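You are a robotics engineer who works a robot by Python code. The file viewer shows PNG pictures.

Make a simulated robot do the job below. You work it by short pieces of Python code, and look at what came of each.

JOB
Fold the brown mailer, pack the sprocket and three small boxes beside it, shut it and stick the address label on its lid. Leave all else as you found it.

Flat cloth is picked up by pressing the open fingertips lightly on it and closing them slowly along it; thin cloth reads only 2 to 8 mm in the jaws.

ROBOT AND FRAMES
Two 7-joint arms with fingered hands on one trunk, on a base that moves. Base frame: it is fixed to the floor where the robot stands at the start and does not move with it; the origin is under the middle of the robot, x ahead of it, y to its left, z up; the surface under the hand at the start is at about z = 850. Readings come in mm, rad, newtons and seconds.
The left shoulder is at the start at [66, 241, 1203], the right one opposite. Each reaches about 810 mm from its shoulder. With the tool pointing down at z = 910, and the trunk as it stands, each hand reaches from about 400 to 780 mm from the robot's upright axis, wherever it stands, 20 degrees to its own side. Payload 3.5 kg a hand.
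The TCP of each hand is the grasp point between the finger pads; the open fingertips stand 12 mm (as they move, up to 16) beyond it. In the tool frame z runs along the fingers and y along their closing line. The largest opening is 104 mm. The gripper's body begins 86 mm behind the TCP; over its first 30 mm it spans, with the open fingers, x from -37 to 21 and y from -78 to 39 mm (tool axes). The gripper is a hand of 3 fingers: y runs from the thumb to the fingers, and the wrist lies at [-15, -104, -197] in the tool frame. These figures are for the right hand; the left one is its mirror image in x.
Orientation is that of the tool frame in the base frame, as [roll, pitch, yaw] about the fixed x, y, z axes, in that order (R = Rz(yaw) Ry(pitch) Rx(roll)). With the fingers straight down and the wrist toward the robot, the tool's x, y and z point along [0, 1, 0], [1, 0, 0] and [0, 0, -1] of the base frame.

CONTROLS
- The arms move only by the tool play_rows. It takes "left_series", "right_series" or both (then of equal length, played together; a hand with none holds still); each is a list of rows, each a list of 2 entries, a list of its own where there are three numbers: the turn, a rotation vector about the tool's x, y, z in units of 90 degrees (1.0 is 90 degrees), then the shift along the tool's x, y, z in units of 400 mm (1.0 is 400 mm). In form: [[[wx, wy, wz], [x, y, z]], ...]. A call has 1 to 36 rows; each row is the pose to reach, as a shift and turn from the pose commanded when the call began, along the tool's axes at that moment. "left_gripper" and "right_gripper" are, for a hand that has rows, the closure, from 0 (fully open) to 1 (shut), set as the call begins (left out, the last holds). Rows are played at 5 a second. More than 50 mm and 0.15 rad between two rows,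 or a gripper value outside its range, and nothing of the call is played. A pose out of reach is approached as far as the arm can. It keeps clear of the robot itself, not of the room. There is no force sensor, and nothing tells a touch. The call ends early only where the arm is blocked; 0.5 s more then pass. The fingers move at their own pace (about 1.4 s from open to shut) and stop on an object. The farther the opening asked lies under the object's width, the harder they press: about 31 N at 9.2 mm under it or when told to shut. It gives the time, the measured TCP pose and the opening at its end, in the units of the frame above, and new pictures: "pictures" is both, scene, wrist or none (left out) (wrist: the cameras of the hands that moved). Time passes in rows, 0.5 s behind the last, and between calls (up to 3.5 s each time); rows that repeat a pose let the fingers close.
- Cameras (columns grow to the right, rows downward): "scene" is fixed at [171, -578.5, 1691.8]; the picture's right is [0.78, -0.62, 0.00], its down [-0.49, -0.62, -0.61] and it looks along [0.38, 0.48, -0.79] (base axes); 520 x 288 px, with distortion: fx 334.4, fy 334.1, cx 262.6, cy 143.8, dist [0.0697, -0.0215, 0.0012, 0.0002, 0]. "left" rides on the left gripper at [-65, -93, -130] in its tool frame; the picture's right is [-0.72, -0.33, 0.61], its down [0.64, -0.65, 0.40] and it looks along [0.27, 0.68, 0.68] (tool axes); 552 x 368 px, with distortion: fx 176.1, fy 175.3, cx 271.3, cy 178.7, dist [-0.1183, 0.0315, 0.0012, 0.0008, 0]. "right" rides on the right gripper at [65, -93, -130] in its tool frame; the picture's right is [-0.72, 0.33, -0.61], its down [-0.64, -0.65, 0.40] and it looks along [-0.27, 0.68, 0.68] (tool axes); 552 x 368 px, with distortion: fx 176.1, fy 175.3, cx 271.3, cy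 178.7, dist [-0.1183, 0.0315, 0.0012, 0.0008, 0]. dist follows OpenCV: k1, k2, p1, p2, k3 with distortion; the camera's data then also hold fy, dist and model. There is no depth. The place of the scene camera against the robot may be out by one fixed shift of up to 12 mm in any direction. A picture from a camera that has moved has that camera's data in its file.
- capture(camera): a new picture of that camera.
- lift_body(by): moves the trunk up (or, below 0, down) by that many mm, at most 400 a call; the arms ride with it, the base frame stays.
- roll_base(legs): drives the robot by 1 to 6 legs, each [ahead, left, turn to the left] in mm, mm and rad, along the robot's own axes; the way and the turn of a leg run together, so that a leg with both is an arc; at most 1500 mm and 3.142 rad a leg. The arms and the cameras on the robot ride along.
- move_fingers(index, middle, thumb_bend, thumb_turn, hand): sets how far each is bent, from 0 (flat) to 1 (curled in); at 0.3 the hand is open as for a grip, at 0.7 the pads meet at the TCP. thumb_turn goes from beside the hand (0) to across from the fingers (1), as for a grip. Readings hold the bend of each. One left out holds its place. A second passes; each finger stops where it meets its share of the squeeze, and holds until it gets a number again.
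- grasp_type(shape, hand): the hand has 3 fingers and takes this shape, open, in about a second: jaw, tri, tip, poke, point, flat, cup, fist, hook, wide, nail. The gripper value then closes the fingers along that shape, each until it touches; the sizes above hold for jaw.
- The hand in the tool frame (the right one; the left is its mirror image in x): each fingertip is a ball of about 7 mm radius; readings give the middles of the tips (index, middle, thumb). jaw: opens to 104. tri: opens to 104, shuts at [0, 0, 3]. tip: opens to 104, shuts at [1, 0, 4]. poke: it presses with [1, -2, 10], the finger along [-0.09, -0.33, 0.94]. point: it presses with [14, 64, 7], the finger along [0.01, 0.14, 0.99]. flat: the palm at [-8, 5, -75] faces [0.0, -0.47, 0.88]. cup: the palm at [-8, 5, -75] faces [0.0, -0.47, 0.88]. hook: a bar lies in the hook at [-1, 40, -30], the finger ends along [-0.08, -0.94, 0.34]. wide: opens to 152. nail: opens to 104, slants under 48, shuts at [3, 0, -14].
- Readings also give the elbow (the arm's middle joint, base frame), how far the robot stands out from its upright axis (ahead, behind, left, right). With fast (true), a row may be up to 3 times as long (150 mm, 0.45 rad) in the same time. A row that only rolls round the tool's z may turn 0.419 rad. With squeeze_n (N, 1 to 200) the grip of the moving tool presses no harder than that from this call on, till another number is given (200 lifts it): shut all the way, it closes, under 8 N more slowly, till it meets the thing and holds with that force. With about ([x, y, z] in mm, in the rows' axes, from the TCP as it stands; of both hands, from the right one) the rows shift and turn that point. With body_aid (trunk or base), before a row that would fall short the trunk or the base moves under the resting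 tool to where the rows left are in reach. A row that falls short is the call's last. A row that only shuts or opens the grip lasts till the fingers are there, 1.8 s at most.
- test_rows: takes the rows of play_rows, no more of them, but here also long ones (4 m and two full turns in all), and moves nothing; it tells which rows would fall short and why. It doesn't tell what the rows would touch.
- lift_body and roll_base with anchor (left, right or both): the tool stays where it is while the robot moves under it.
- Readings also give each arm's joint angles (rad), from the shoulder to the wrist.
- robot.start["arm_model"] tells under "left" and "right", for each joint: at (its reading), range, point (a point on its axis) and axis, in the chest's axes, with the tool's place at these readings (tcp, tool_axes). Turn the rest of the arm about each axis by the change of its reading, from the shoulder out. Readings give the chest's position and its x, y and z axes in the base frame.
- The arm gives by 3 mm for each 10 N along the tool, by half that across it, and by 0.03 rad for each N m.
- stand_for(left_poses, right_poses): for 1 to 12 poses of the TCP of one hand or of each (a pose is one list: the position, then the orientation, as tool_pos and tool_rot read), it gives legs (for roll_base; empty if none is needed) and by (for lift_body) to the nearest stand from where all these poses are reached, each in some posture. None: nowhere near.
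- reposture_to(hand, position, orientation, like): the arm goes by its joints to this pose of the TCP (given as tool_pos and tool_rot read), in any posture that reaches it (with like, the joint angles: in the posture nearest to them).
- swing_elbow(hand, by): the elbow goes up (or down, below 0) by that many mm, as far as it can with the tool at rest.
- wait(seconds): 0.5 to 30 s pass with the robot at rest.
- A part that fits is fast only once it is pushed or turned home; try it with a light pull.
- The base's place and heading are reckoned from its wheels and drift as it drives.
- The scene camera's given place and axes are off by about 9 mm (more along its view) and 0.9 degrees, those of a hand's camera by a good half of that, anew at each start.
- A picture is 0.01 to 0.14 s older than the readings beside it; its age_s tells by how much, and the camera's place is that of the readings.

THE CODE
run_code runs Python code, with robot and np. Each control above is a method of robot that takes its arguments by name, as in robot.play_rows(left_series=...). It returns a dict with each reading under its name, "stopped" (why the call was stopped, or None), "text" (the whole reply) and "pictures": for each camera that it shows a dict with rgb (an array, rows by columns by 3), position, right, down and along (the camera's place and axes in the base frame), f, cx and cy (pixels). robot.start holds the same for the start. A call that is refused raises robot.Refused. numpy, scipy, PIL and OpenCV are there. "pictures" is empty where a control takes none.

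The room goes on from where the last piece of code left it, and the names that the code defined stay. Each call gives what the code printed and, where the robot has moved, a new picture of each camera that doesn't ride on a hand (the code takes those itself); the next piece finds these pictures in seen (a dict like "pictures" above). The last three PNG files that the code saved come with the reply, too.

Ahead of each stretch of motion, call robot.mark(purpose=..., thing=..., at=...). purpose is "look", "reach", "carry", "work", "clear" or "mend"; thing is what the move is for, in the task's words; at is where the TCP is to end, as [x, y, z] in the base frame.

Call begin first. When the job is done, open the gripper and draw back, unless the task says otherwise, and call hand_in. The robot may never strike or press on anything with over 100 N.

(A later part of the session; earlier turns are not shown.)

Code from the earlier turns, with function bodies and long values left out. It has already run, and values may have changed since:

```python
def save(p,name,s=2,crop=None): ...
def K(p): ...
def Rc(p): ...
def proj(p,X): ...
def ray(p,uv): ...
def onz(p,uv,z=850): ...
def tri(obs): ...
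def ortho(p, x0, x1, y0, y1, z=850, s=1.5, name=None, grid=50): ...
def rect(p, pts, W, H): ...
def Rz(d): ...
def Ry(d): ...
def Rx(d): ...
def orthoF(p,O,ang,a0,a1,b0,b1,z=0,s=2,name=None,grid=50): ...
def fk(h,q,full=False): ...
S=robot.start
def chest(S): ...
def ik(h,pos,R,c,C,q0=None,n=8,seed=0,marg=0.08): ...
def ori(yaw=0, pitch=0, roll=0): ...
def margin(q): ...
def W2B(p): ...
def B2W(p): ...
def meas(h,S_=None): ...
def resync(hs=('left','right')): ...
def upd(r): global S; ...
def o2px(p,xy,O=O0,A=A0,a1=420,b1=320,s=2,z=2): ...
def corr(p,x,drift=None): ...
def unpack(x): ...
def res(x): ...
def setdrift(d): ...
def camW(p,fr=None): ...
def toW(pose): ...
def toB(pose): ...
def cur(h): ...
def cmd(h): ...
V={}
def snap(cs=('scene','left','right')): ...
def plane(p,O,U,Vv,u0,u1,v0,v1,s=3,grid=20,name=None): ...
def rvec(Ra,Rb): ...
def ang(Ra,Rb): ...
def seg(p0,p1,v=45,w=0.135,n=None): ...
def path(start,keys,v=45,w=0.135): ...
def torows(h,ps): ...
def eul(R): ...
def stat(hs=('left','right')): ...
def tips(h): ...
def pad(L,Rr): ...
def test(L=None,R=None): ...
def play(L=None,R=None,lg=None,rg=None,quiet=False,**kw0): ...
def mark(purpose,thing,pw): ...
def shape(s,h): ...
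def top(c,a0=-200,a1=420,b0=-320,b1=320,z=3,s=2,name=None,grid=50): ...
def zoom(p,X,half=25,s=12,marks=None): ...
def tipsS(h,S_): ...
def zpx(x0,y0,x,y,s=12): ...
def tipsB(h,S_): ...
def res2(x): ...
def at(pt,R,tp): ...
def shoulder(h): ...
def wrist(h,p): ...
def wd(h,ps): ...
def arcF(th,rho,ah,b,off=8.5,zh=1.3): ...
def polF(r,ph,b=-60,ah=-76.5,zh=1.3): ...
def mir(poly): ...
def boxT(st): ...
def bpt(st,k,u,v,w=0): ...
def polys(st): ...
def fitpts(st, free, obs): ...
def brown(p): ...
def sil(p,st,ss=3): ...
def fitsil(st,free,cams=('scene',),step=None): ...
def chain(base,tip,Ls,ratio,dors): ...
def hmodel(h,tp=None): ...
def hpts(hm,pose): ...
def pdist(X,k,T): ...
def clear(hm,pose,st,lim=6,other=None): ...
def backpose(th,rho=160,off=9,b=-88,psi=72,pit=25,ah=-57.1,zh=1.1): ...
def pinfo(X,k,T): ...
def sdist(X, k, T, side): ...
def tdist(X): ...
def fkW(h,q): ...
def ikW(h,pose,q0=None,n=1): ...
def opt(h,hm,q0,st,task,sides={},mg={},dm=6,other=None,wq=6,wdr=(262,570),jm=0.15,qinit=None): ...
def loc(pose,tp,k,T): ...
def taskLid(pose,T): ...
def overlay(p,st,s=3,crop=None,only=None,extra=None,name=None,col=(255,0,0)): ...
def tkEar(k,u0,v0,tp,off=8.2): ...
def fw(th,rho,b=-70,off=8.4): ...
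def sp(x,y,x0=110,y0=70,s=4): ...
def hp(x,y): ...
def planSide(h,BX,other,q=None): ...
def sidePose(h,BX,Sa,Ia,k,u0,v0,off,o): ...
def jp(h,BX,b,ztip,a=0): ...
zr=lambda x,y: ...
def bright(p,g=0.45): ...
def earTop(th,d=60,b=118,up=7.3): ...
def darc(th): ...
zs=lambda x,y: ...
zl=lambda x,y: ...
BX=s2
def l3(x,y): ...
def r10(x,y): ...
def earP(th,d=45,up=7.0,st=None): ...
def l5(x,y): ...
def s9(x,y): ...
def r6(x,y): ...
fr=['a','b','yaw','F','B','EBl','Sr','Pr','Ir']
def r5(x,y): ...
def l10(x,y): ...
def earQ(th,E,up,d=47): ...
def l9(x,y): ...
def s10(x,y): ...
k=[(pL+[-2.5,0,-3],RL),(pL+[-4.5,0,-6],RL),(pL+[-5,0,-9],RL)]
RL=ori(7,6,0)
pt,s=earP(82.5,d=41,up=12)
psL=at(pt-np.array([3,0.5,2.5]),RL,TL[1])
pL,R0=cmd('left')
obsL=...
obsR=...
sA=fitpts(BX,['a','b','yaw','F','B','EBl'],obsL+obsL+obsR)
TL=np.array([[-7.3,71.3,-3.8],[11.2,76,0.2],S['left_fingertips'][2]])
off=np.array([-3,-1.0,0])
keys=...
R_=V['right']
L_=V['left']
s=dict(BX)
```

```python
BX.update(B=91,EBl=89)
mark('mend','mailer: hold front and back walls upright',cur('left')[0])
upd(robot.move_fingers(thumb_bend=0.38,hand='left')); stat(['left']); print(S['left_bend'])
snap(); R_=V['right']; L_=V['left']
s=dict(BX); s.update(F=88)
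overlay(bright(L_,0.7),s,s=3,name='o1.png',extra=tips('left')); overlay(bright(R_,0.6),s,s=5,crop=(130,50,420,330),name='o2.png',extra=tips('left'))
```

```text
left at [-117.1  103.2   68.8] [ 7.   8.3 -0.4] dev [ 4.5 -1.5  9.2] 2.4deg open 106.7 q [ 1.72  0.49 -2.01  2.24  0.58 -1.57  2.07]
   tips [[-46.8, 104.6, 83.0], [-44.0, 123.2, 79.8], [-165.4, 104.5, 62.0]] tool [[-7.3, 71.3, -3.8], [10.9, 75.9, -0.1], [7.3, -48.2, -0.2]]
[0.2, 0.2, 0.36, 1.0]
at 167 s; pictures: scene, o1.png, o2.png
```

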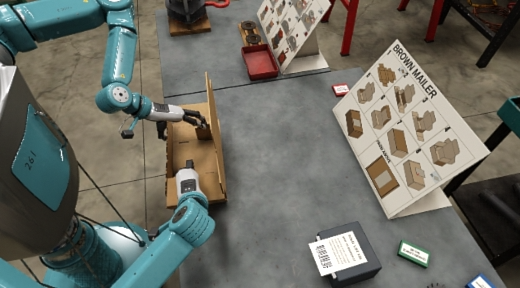

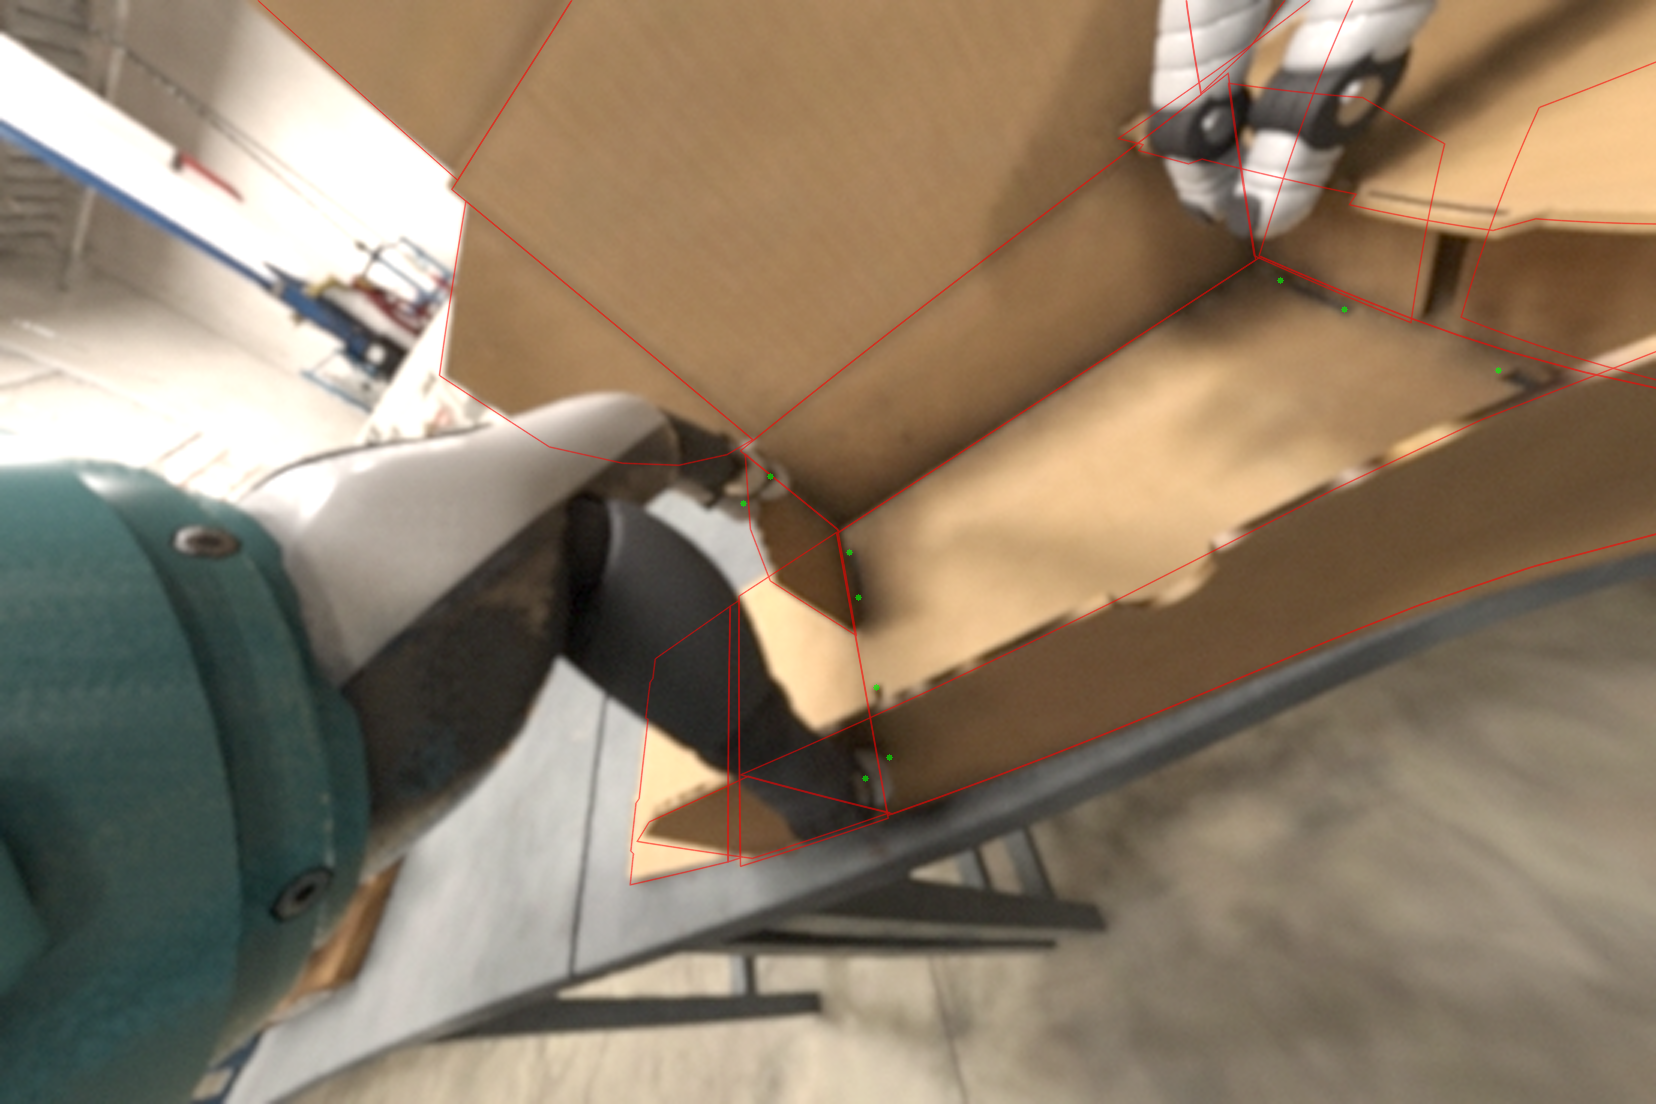

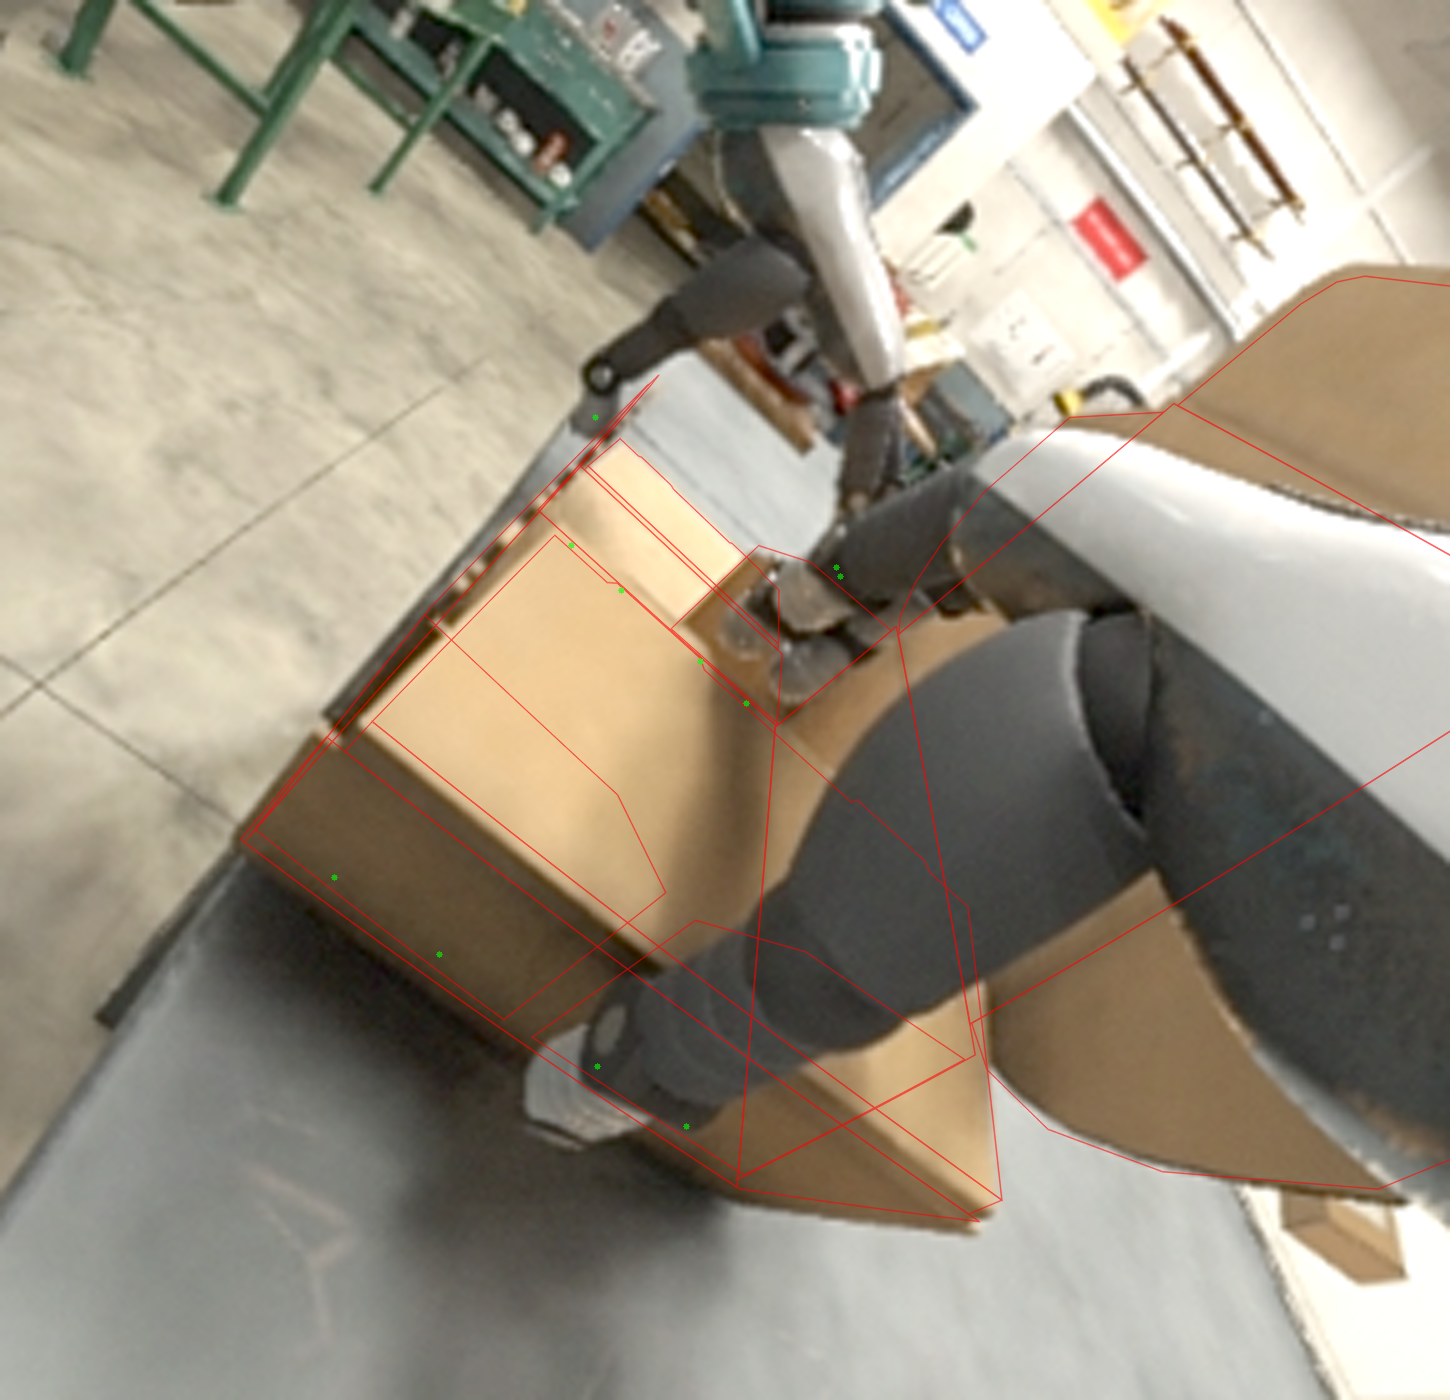

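```python
BX.update(F=89.5)
Rb=Rz(BX['yaw'])
def rp(b,z,pitch,a=-2):
    p=bpt(BX,'base',a,b); p[2]=z; return (p,Rb@ori(90,pitch,0))
print((cmd('right')[0]-bpt(BX,'base',0,0))@Rb)
keys=[rp(-109,87,21,-9),rp(-103,85,18,-5),rp(-97,81,13),rp(-94,76,8),rp(-94,70,4),rp(-94,66,1)]
hm=hmodel('right',[[6,31,3.7],[-11,31,4.5],[0,-31.5,2.8]])
for k in keys: print(np.round((np.array([[6,31,3.7],[0,-31.5,2.8]])@k[1].T+k[0]-bpt(BX,'base',0,0))@Rb,1).tolist())
mark('work','mailer: roll the right side wall over',keys[-1][0])
play(R=keys,rg=0.55,squeeze_n=18); stat(['left'])
snap(); R_=V['right']; L_=V['left']
s=dict(BX); s.update(Sr=89.5,Pr=35,Ir=97)
overlay(bright(L_,0.7),s,s=3,name='o1.png',extra=tips('left')); overlay(bright(R_,0.6),s,s=5,crop=(130,50,420,330),name='o2.png',extra=tips('left'))
```

```text
[ -14.3946839  -114.71179957   86.37098207]
[[-15.0, -78.7, 93.6], [-9.0, -137.4, 72.0]]
[[-11.0, -72.4, 90.0], [-5.0, -132.1, 71.5]]
[[-8.0, -66.0, 83.3], [-2.0, -127.1, 70.1]]
[[-8.0, -62.8, 75.6], [-2.0, -124.8, 67.7]]
[[-8.0, -62.8, 67.4], [-2.0, -125.2, 63.9]]
[[-8.0, -62.9, 61.7], [-2.0, -125.4, 61.6]]
right at [-95.2 -80.6  69.5] [85.8  0.8 -0.1] dev [-0.4  0.6  3.5] 0.3deg open 41.9 q [ 0.97  0.52 -0.83  1.69  1.37 -1.38 -0.66]
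   tips [[-98.4, -52.7, 66.0], [-82.5, -53.8, 66.5], [-98.1, -107.7, 66.2]] tool [[5.3, 27.5, 3.9], [-10.6, 27.6, 3.4], [0.9, -27.3, 2.9]]
left at [-115.8  104.8   68. ] [ 7.1  8.3 -0.3] dev [5.8 0.1 8.4] 2.3deg open 101.4 q [ 1.72  0.49 -2.01  2.24  0.58 -1.56  2.06]
   tips [[-45.4, 106.4, 82.1], [-40.5, 124.9, 78.0], [-159.3, 114.7, 65.3]] tool [[-7.3, 71.3, -3.8], [10.5, 77.9, 1.2], [15.2, -41.9, -3.5]]
at 168 s; pictures: scene, o1.png, o2.png
```

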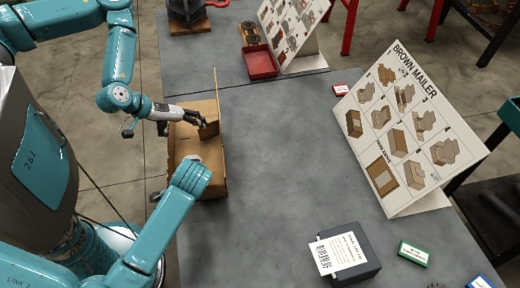

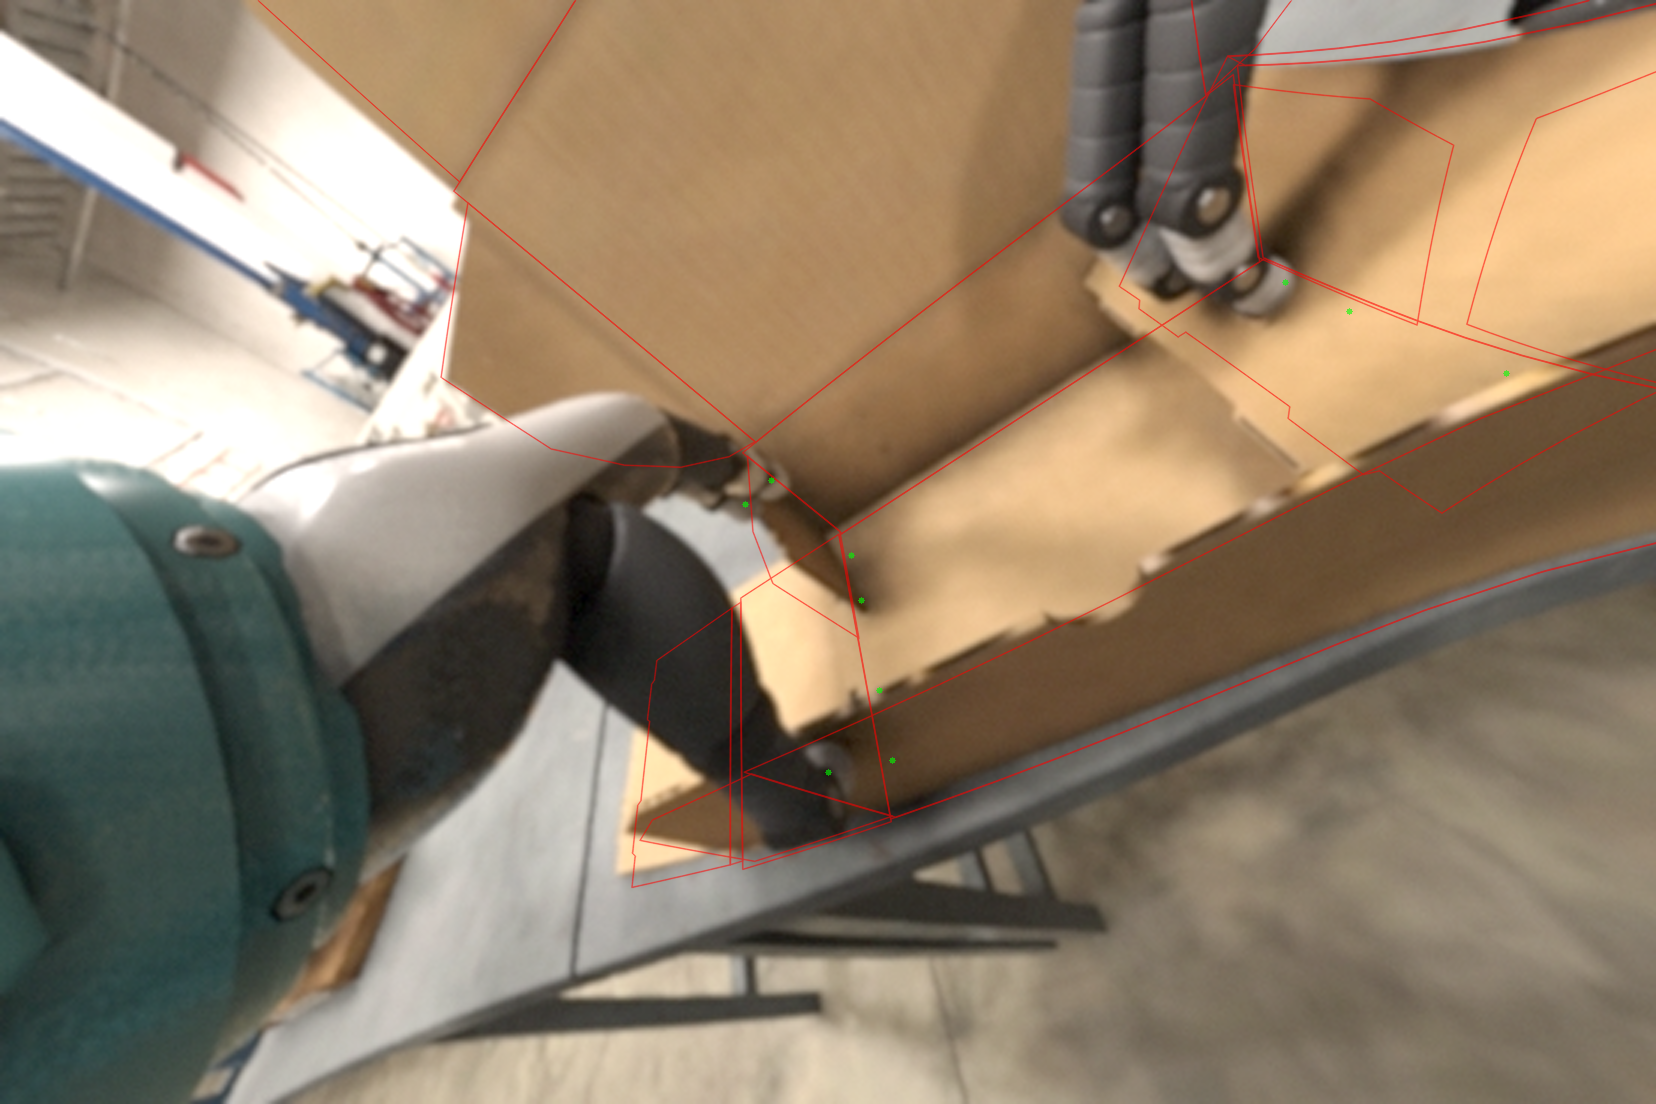

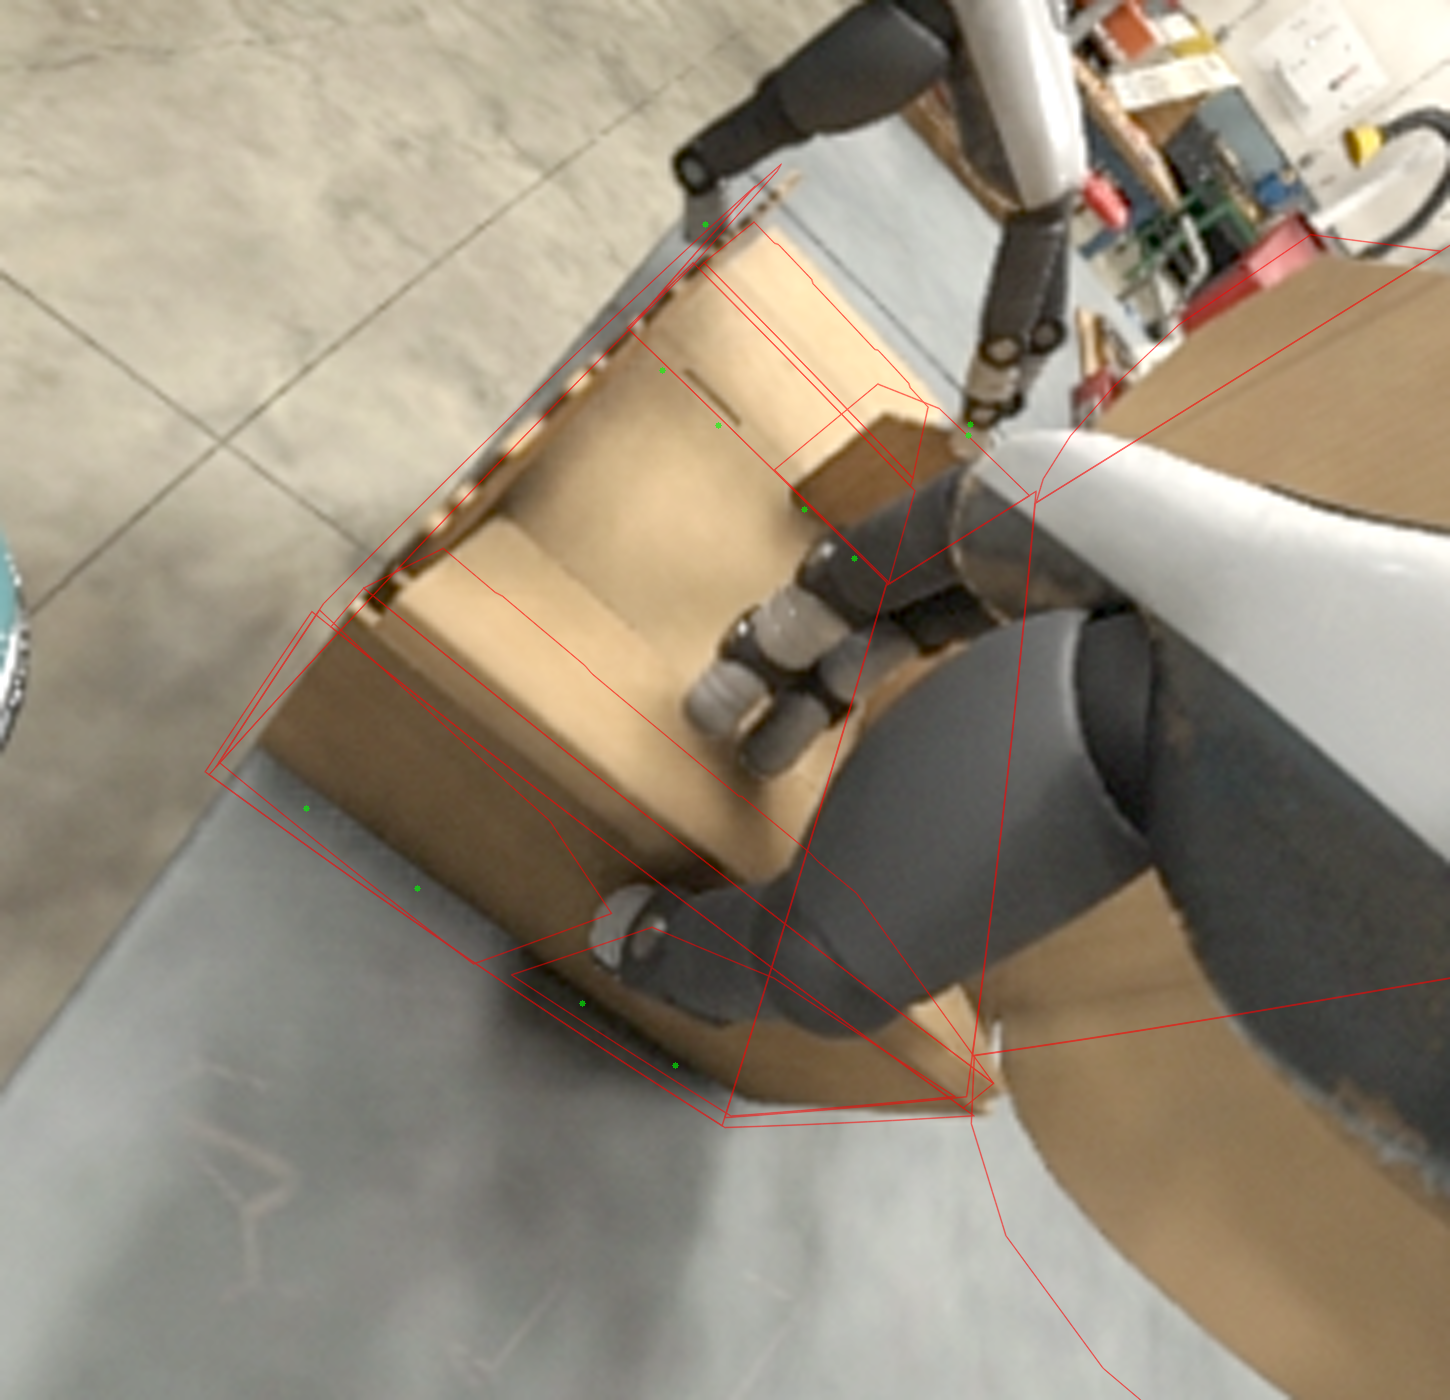

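```python
obsR=[(R_,'base',-77.5,-119,r5(257,745)),(R_,'base',77.5,-119,r5(750,1100)),(R_,'Sr',-77.5,-197,r5(352,603)),(R_,'Sr',77.5,-197,r5(985,1112)),(R_,'Ir',-74,-205,r5(397,598)),(R_,'Ir',74,-205,r5(998,1088)),(R_,'Ir',-70.5,-280.3,r5(503,515)),(R_,'Il',-70.5,280.3,r5(775,230)),(R_,'base',-55,111.7,r5(688,372)),(R_,'base',-25,111.7,r5(740,423)),(R_,'EBl',79,187,r5(792,495)),(R_,'EFl',-149,165,r5(797,175))]
obsL=[(L_,'EBl',79,187,l3(866,610)),(L_,'Ir',70.5,-280.3,l3(1087,285)),(L_,'Il',-70.5,280.3,l3(617,873)),(L_,'EFl',-138,187,l3(627,832)),(L_,'L',302,107,l3(466,215)),(L_,'base',-25,111.7,l3(853,690))]
sA=fitpts(s,fr,obsR+obsL)
overlay(bright(L_,0.7),sA,s=3,name='o1.png',extra=tips('left')); overlay(bright(R_,0.6),sA,s=5,crop=(130,50,420,330),name='o2.png',extra=tips('left')); overlay(bright(R_,0.6),None,s=20,crop=(185,140,245,200),name='o3.png')
def rep(h,sA,s_='r'):
    T=boxT(sA); sg=-1 if s_=='r' else 1
    for i in range(3): print([np.round(loc(cur(h),S[h+'_fingertips'][i],k,T),1) for k in ('base','I'+s_,'S'+s_)])
    print(np.round([ (bpt(sA,k+s_,0,sg*v)-T['base'][1])@T['base'][0] for k,v in (('S',197),('I',205),('I',280))],1).tolist())
rep('right',sA)
```

```text
{'a': -79.7, 'b': 24.6, 'yaw': -4.7, 'F': 88.3, 'B': 87.8, 'EBl': 106.7, 'Sr': 82.7, 'Pr': 41.8, 'Ir': 88.3} res [ 0.2 -0.7 -0.5 -0.9 -0.6  2.  -0.1  0.2  0.6 -1.5  1.2 -1.4 -0.8  0.4 -0.6 -0.7 -0.3  0.  -0.4  0.1 -0.1 -0.5  0.6 -1.5 -0.1 -0.5 -0.4 -1.6  0.6  0.1 -2.2
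 -0.7 -1.7 -3.4  0.3 -0.6]
[array([-12.3, -78.6,  64.9]), array([ -12.3, -253.6,   -7.4]), array([ -12.3, -177.3,   47.3])]
[array([  3.6, -78.4,  65.4]), array([   3.6, -253.5,   -8. ]), array([   3.6, -177.8,   47.6])]
[array([  -7.5, -133.4,   65.1]), array([  -7.5, -207.5,   22. ]), array([  -7.5, -184.6,   -7. ])]
[[-0.0, -128.0, 78.4], [-0.0, -123.5, 85.0], [0.0, -60.5, 44.3]]
at 168 s; pictures: o1.png, o2.png, o3.png
```

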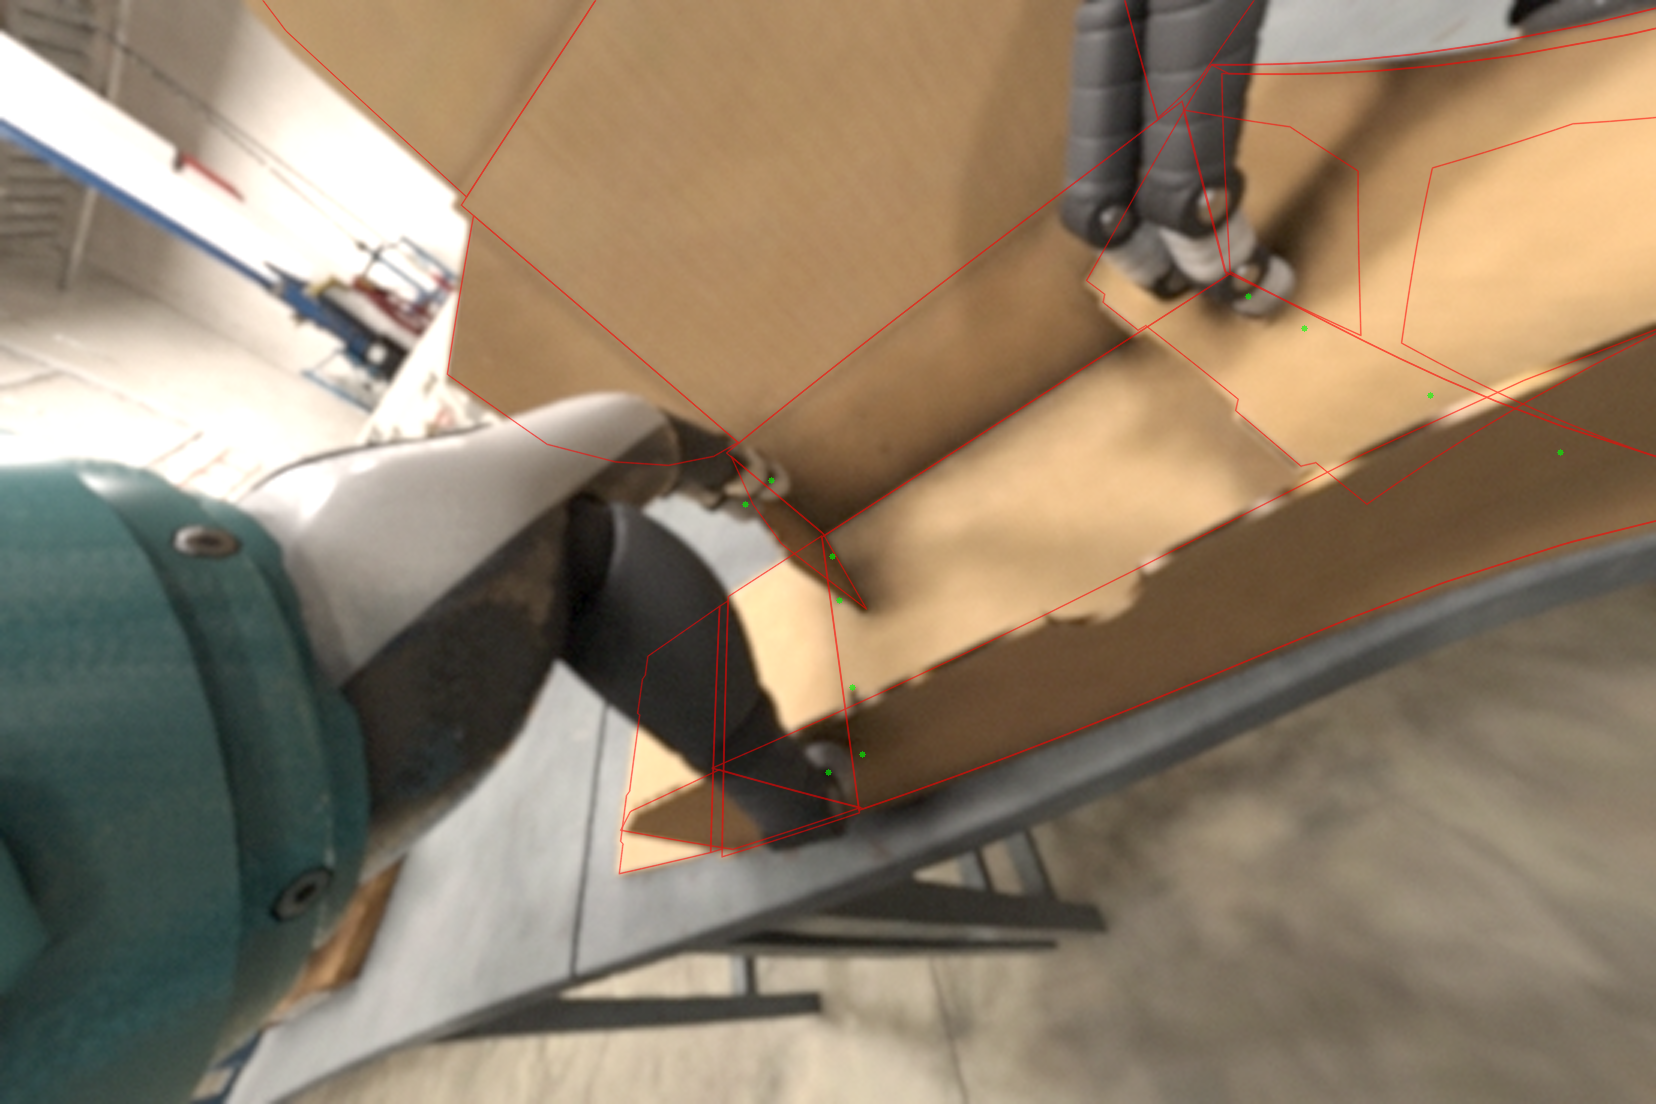

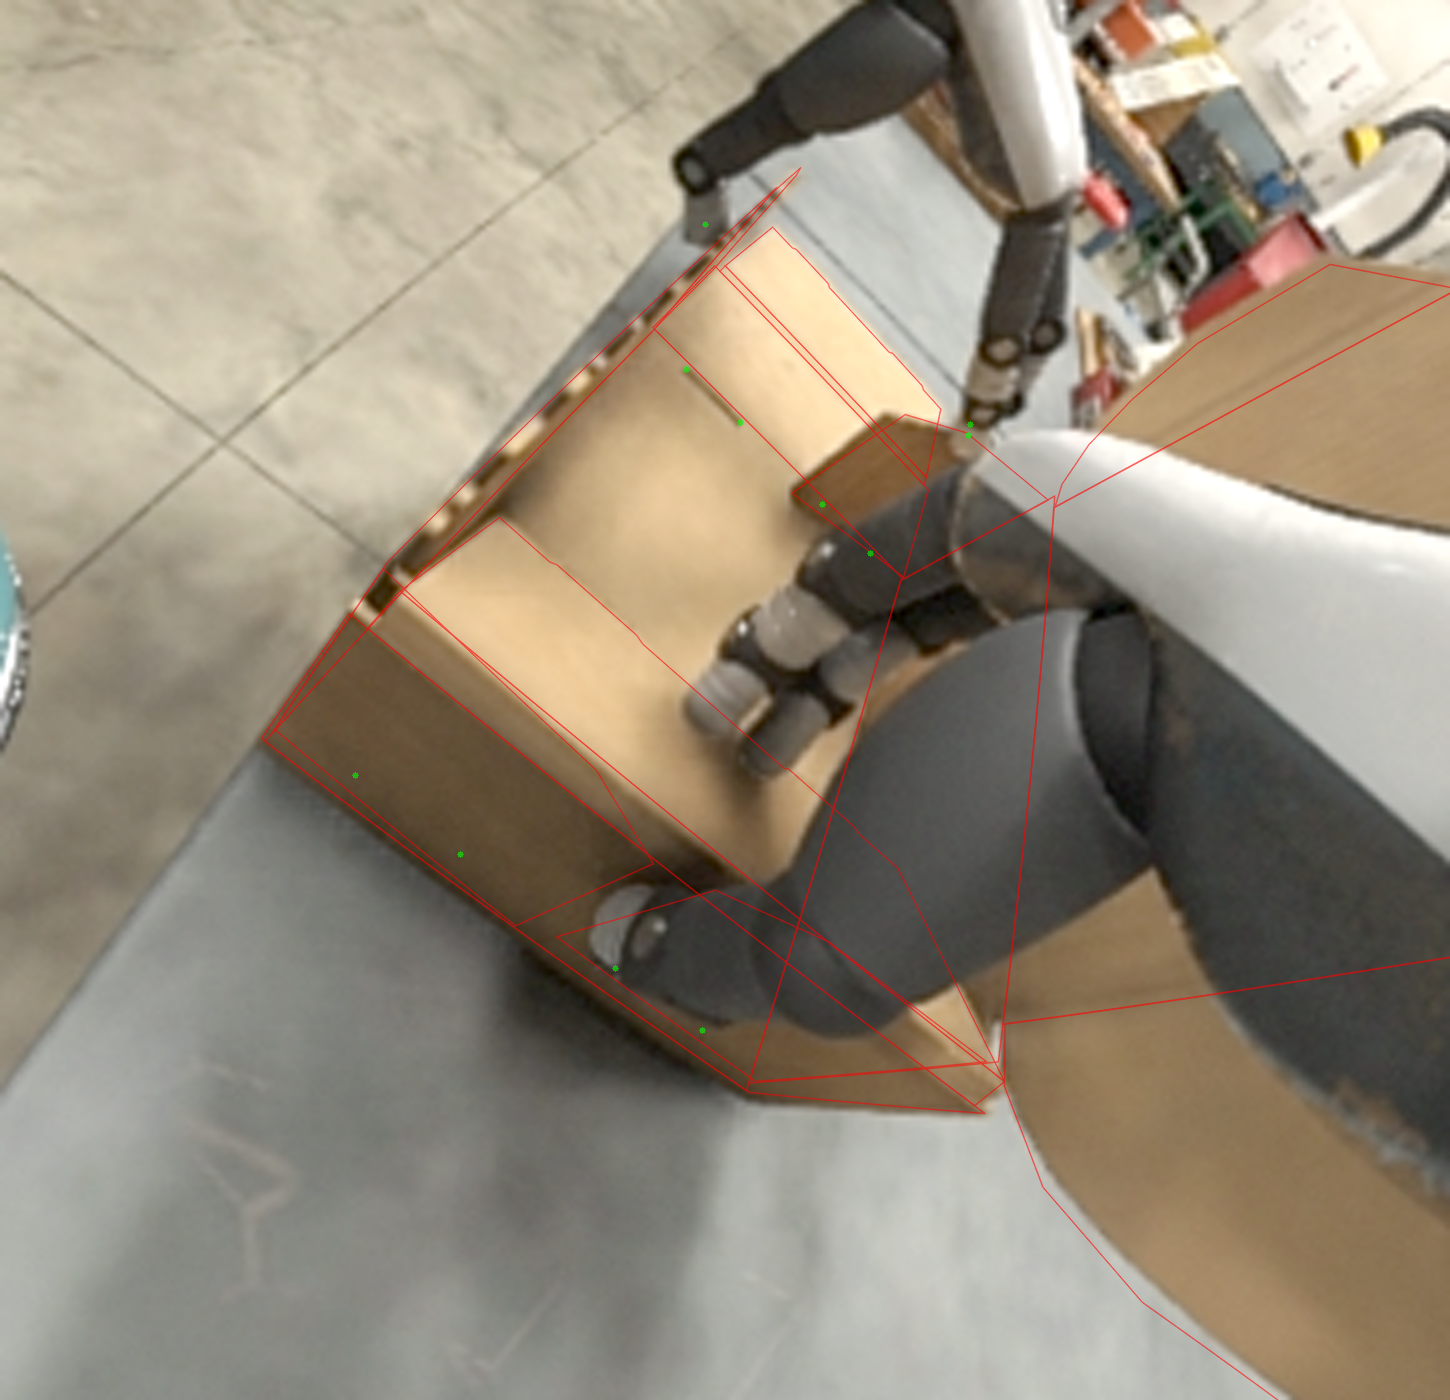

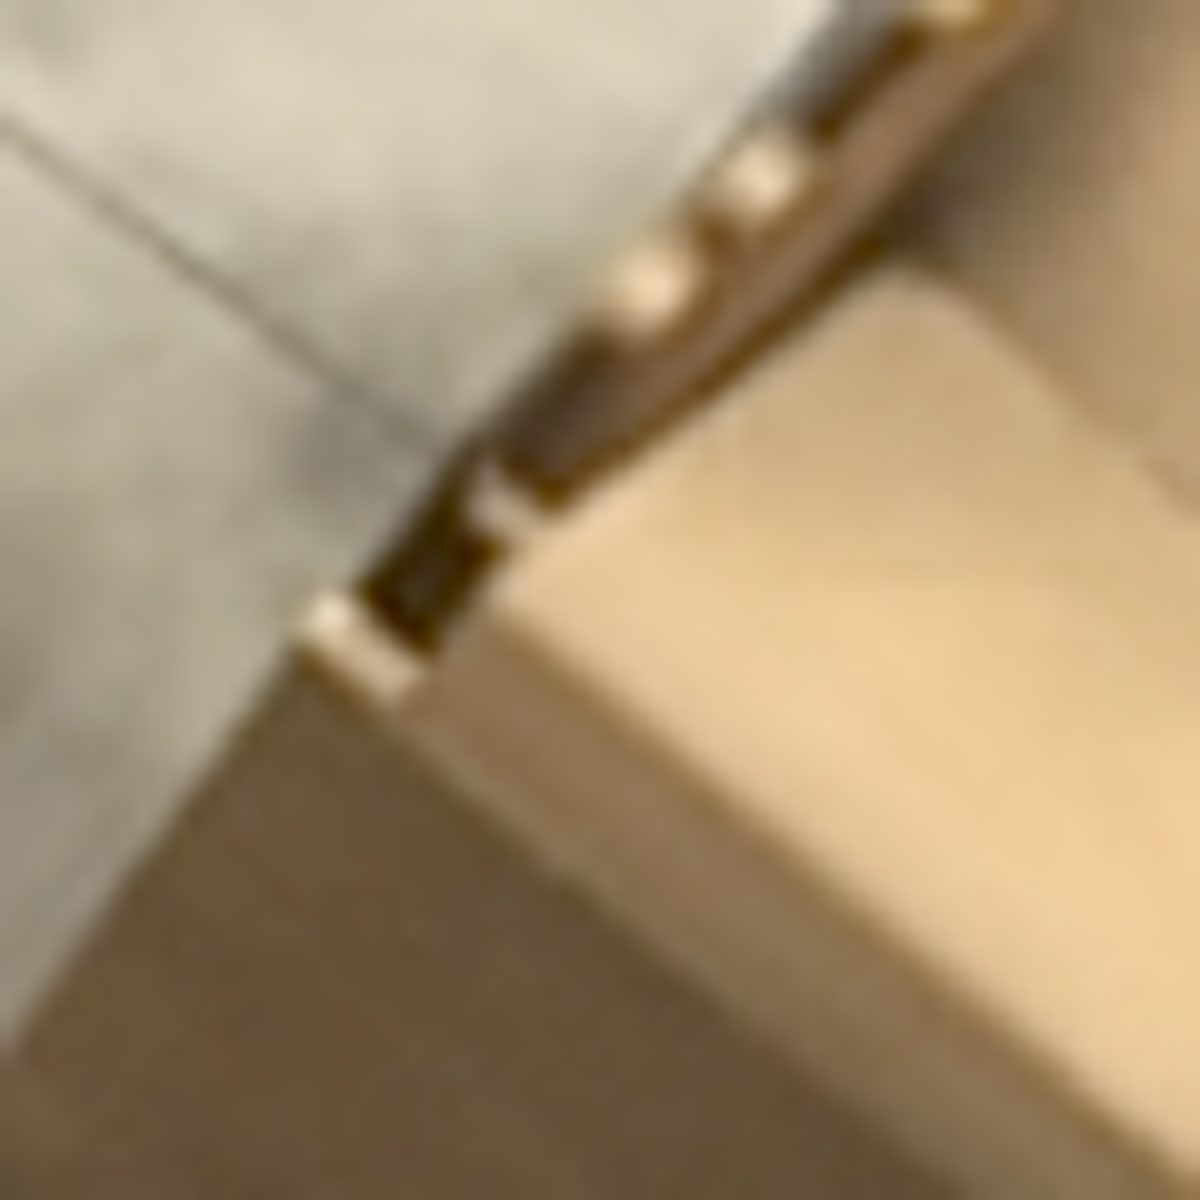

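```python
BX.update(sA); Rb=Rz(BX['yaw'])
print((cmd('right')[0]-bpt(BX,'base',0,0))@Rb)
Tth=np.array([0,-31.5,2.8])
def rth(b,z,pitch,T=Tth,a=-4):
    p=bpt(BX,'base',a,b); p[2]=z; return at(p,Rb@ori(90,pitch,0),T)
keys=[rth(-135,66,7),rth(-134,69,14),rth(-130,70,18),rth(-126,70,18),rth(-123.5,70,18)]
for k in keys: print(np.round((np.array([[6,31,3.7],[0,-31.5,2.8]])@k[1].T+k[0]-bpt(BX,'base',0,0))@Rb,1).tolist())
mark('work','mailer: right side wall up',keys[-1][0])
play(R=keys); stat(['left'])
snap(); R_=V['right']; L_=V['left']
s=dict(BX); s.update(Sr=90,Pr=25,Ir=86)
overlay(bright(L_,0.7),s,s=3,name='o1.png',extra=tips('left')); overlay(bright(R_,0.6),s,s=5,crop=(130,50,420,330),name='o2.png',extra=tips('left'))
```

```text
[  -6.32994587 -106.70899518   64.9       ]
[[-10.0, -72.9, 71.6], [-4.0, -135.0, 64.9]]
[[-10.0, -73.1, 82.1], [-4.0, -134.0, 67.9]]
[[-10.0, -70.3, 87.4], [-4.0, -130.0, 68.9]]
[[-10.0, -66.3, 87.4], [-4.0, -126.0, 68.9]]
[[-10.0, -63.8, 87.4], [-4.0, -123.5, 68.9]]
right at [-92.  -73.   77.8] [85.2 16.4  0.1] dev [-0.5 -3.8 -4.6] 1.6deg open 51.1 q [ 0.83  0.56 -0.69  1.68  1.54 -1.24 -0.83]
   tips [[-95.1, -42.3, 81.9], [-78.7, -43.2, 82.5], [-95.2, -107.6, 64.9]] tool [[5.7, 30.2, 4.6], [-10.7, 30.8, 4.1], [0.3, -37.0, 2.6]]
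left at [-116.   105.3   69.2] [ 7.1  8.5 -0.3] dev [5.6 0.6 9.6] 2.5deg open 100.5 q [ 1.72  0.49 -2.01  2.24  0.58 -1.56  2.06]
   tips [[-45.7, 106.8, 83.5], [-41.8, 125.6, 79.4], [-158.3, 115.7, 66.9]] tool [[-7.3, 71.3, -3.8], [10.9, 76.8, 1.1], [15.5, -40.6, -3.8]]
at 170 s; pictures: scene, o1.png, o2.png
```

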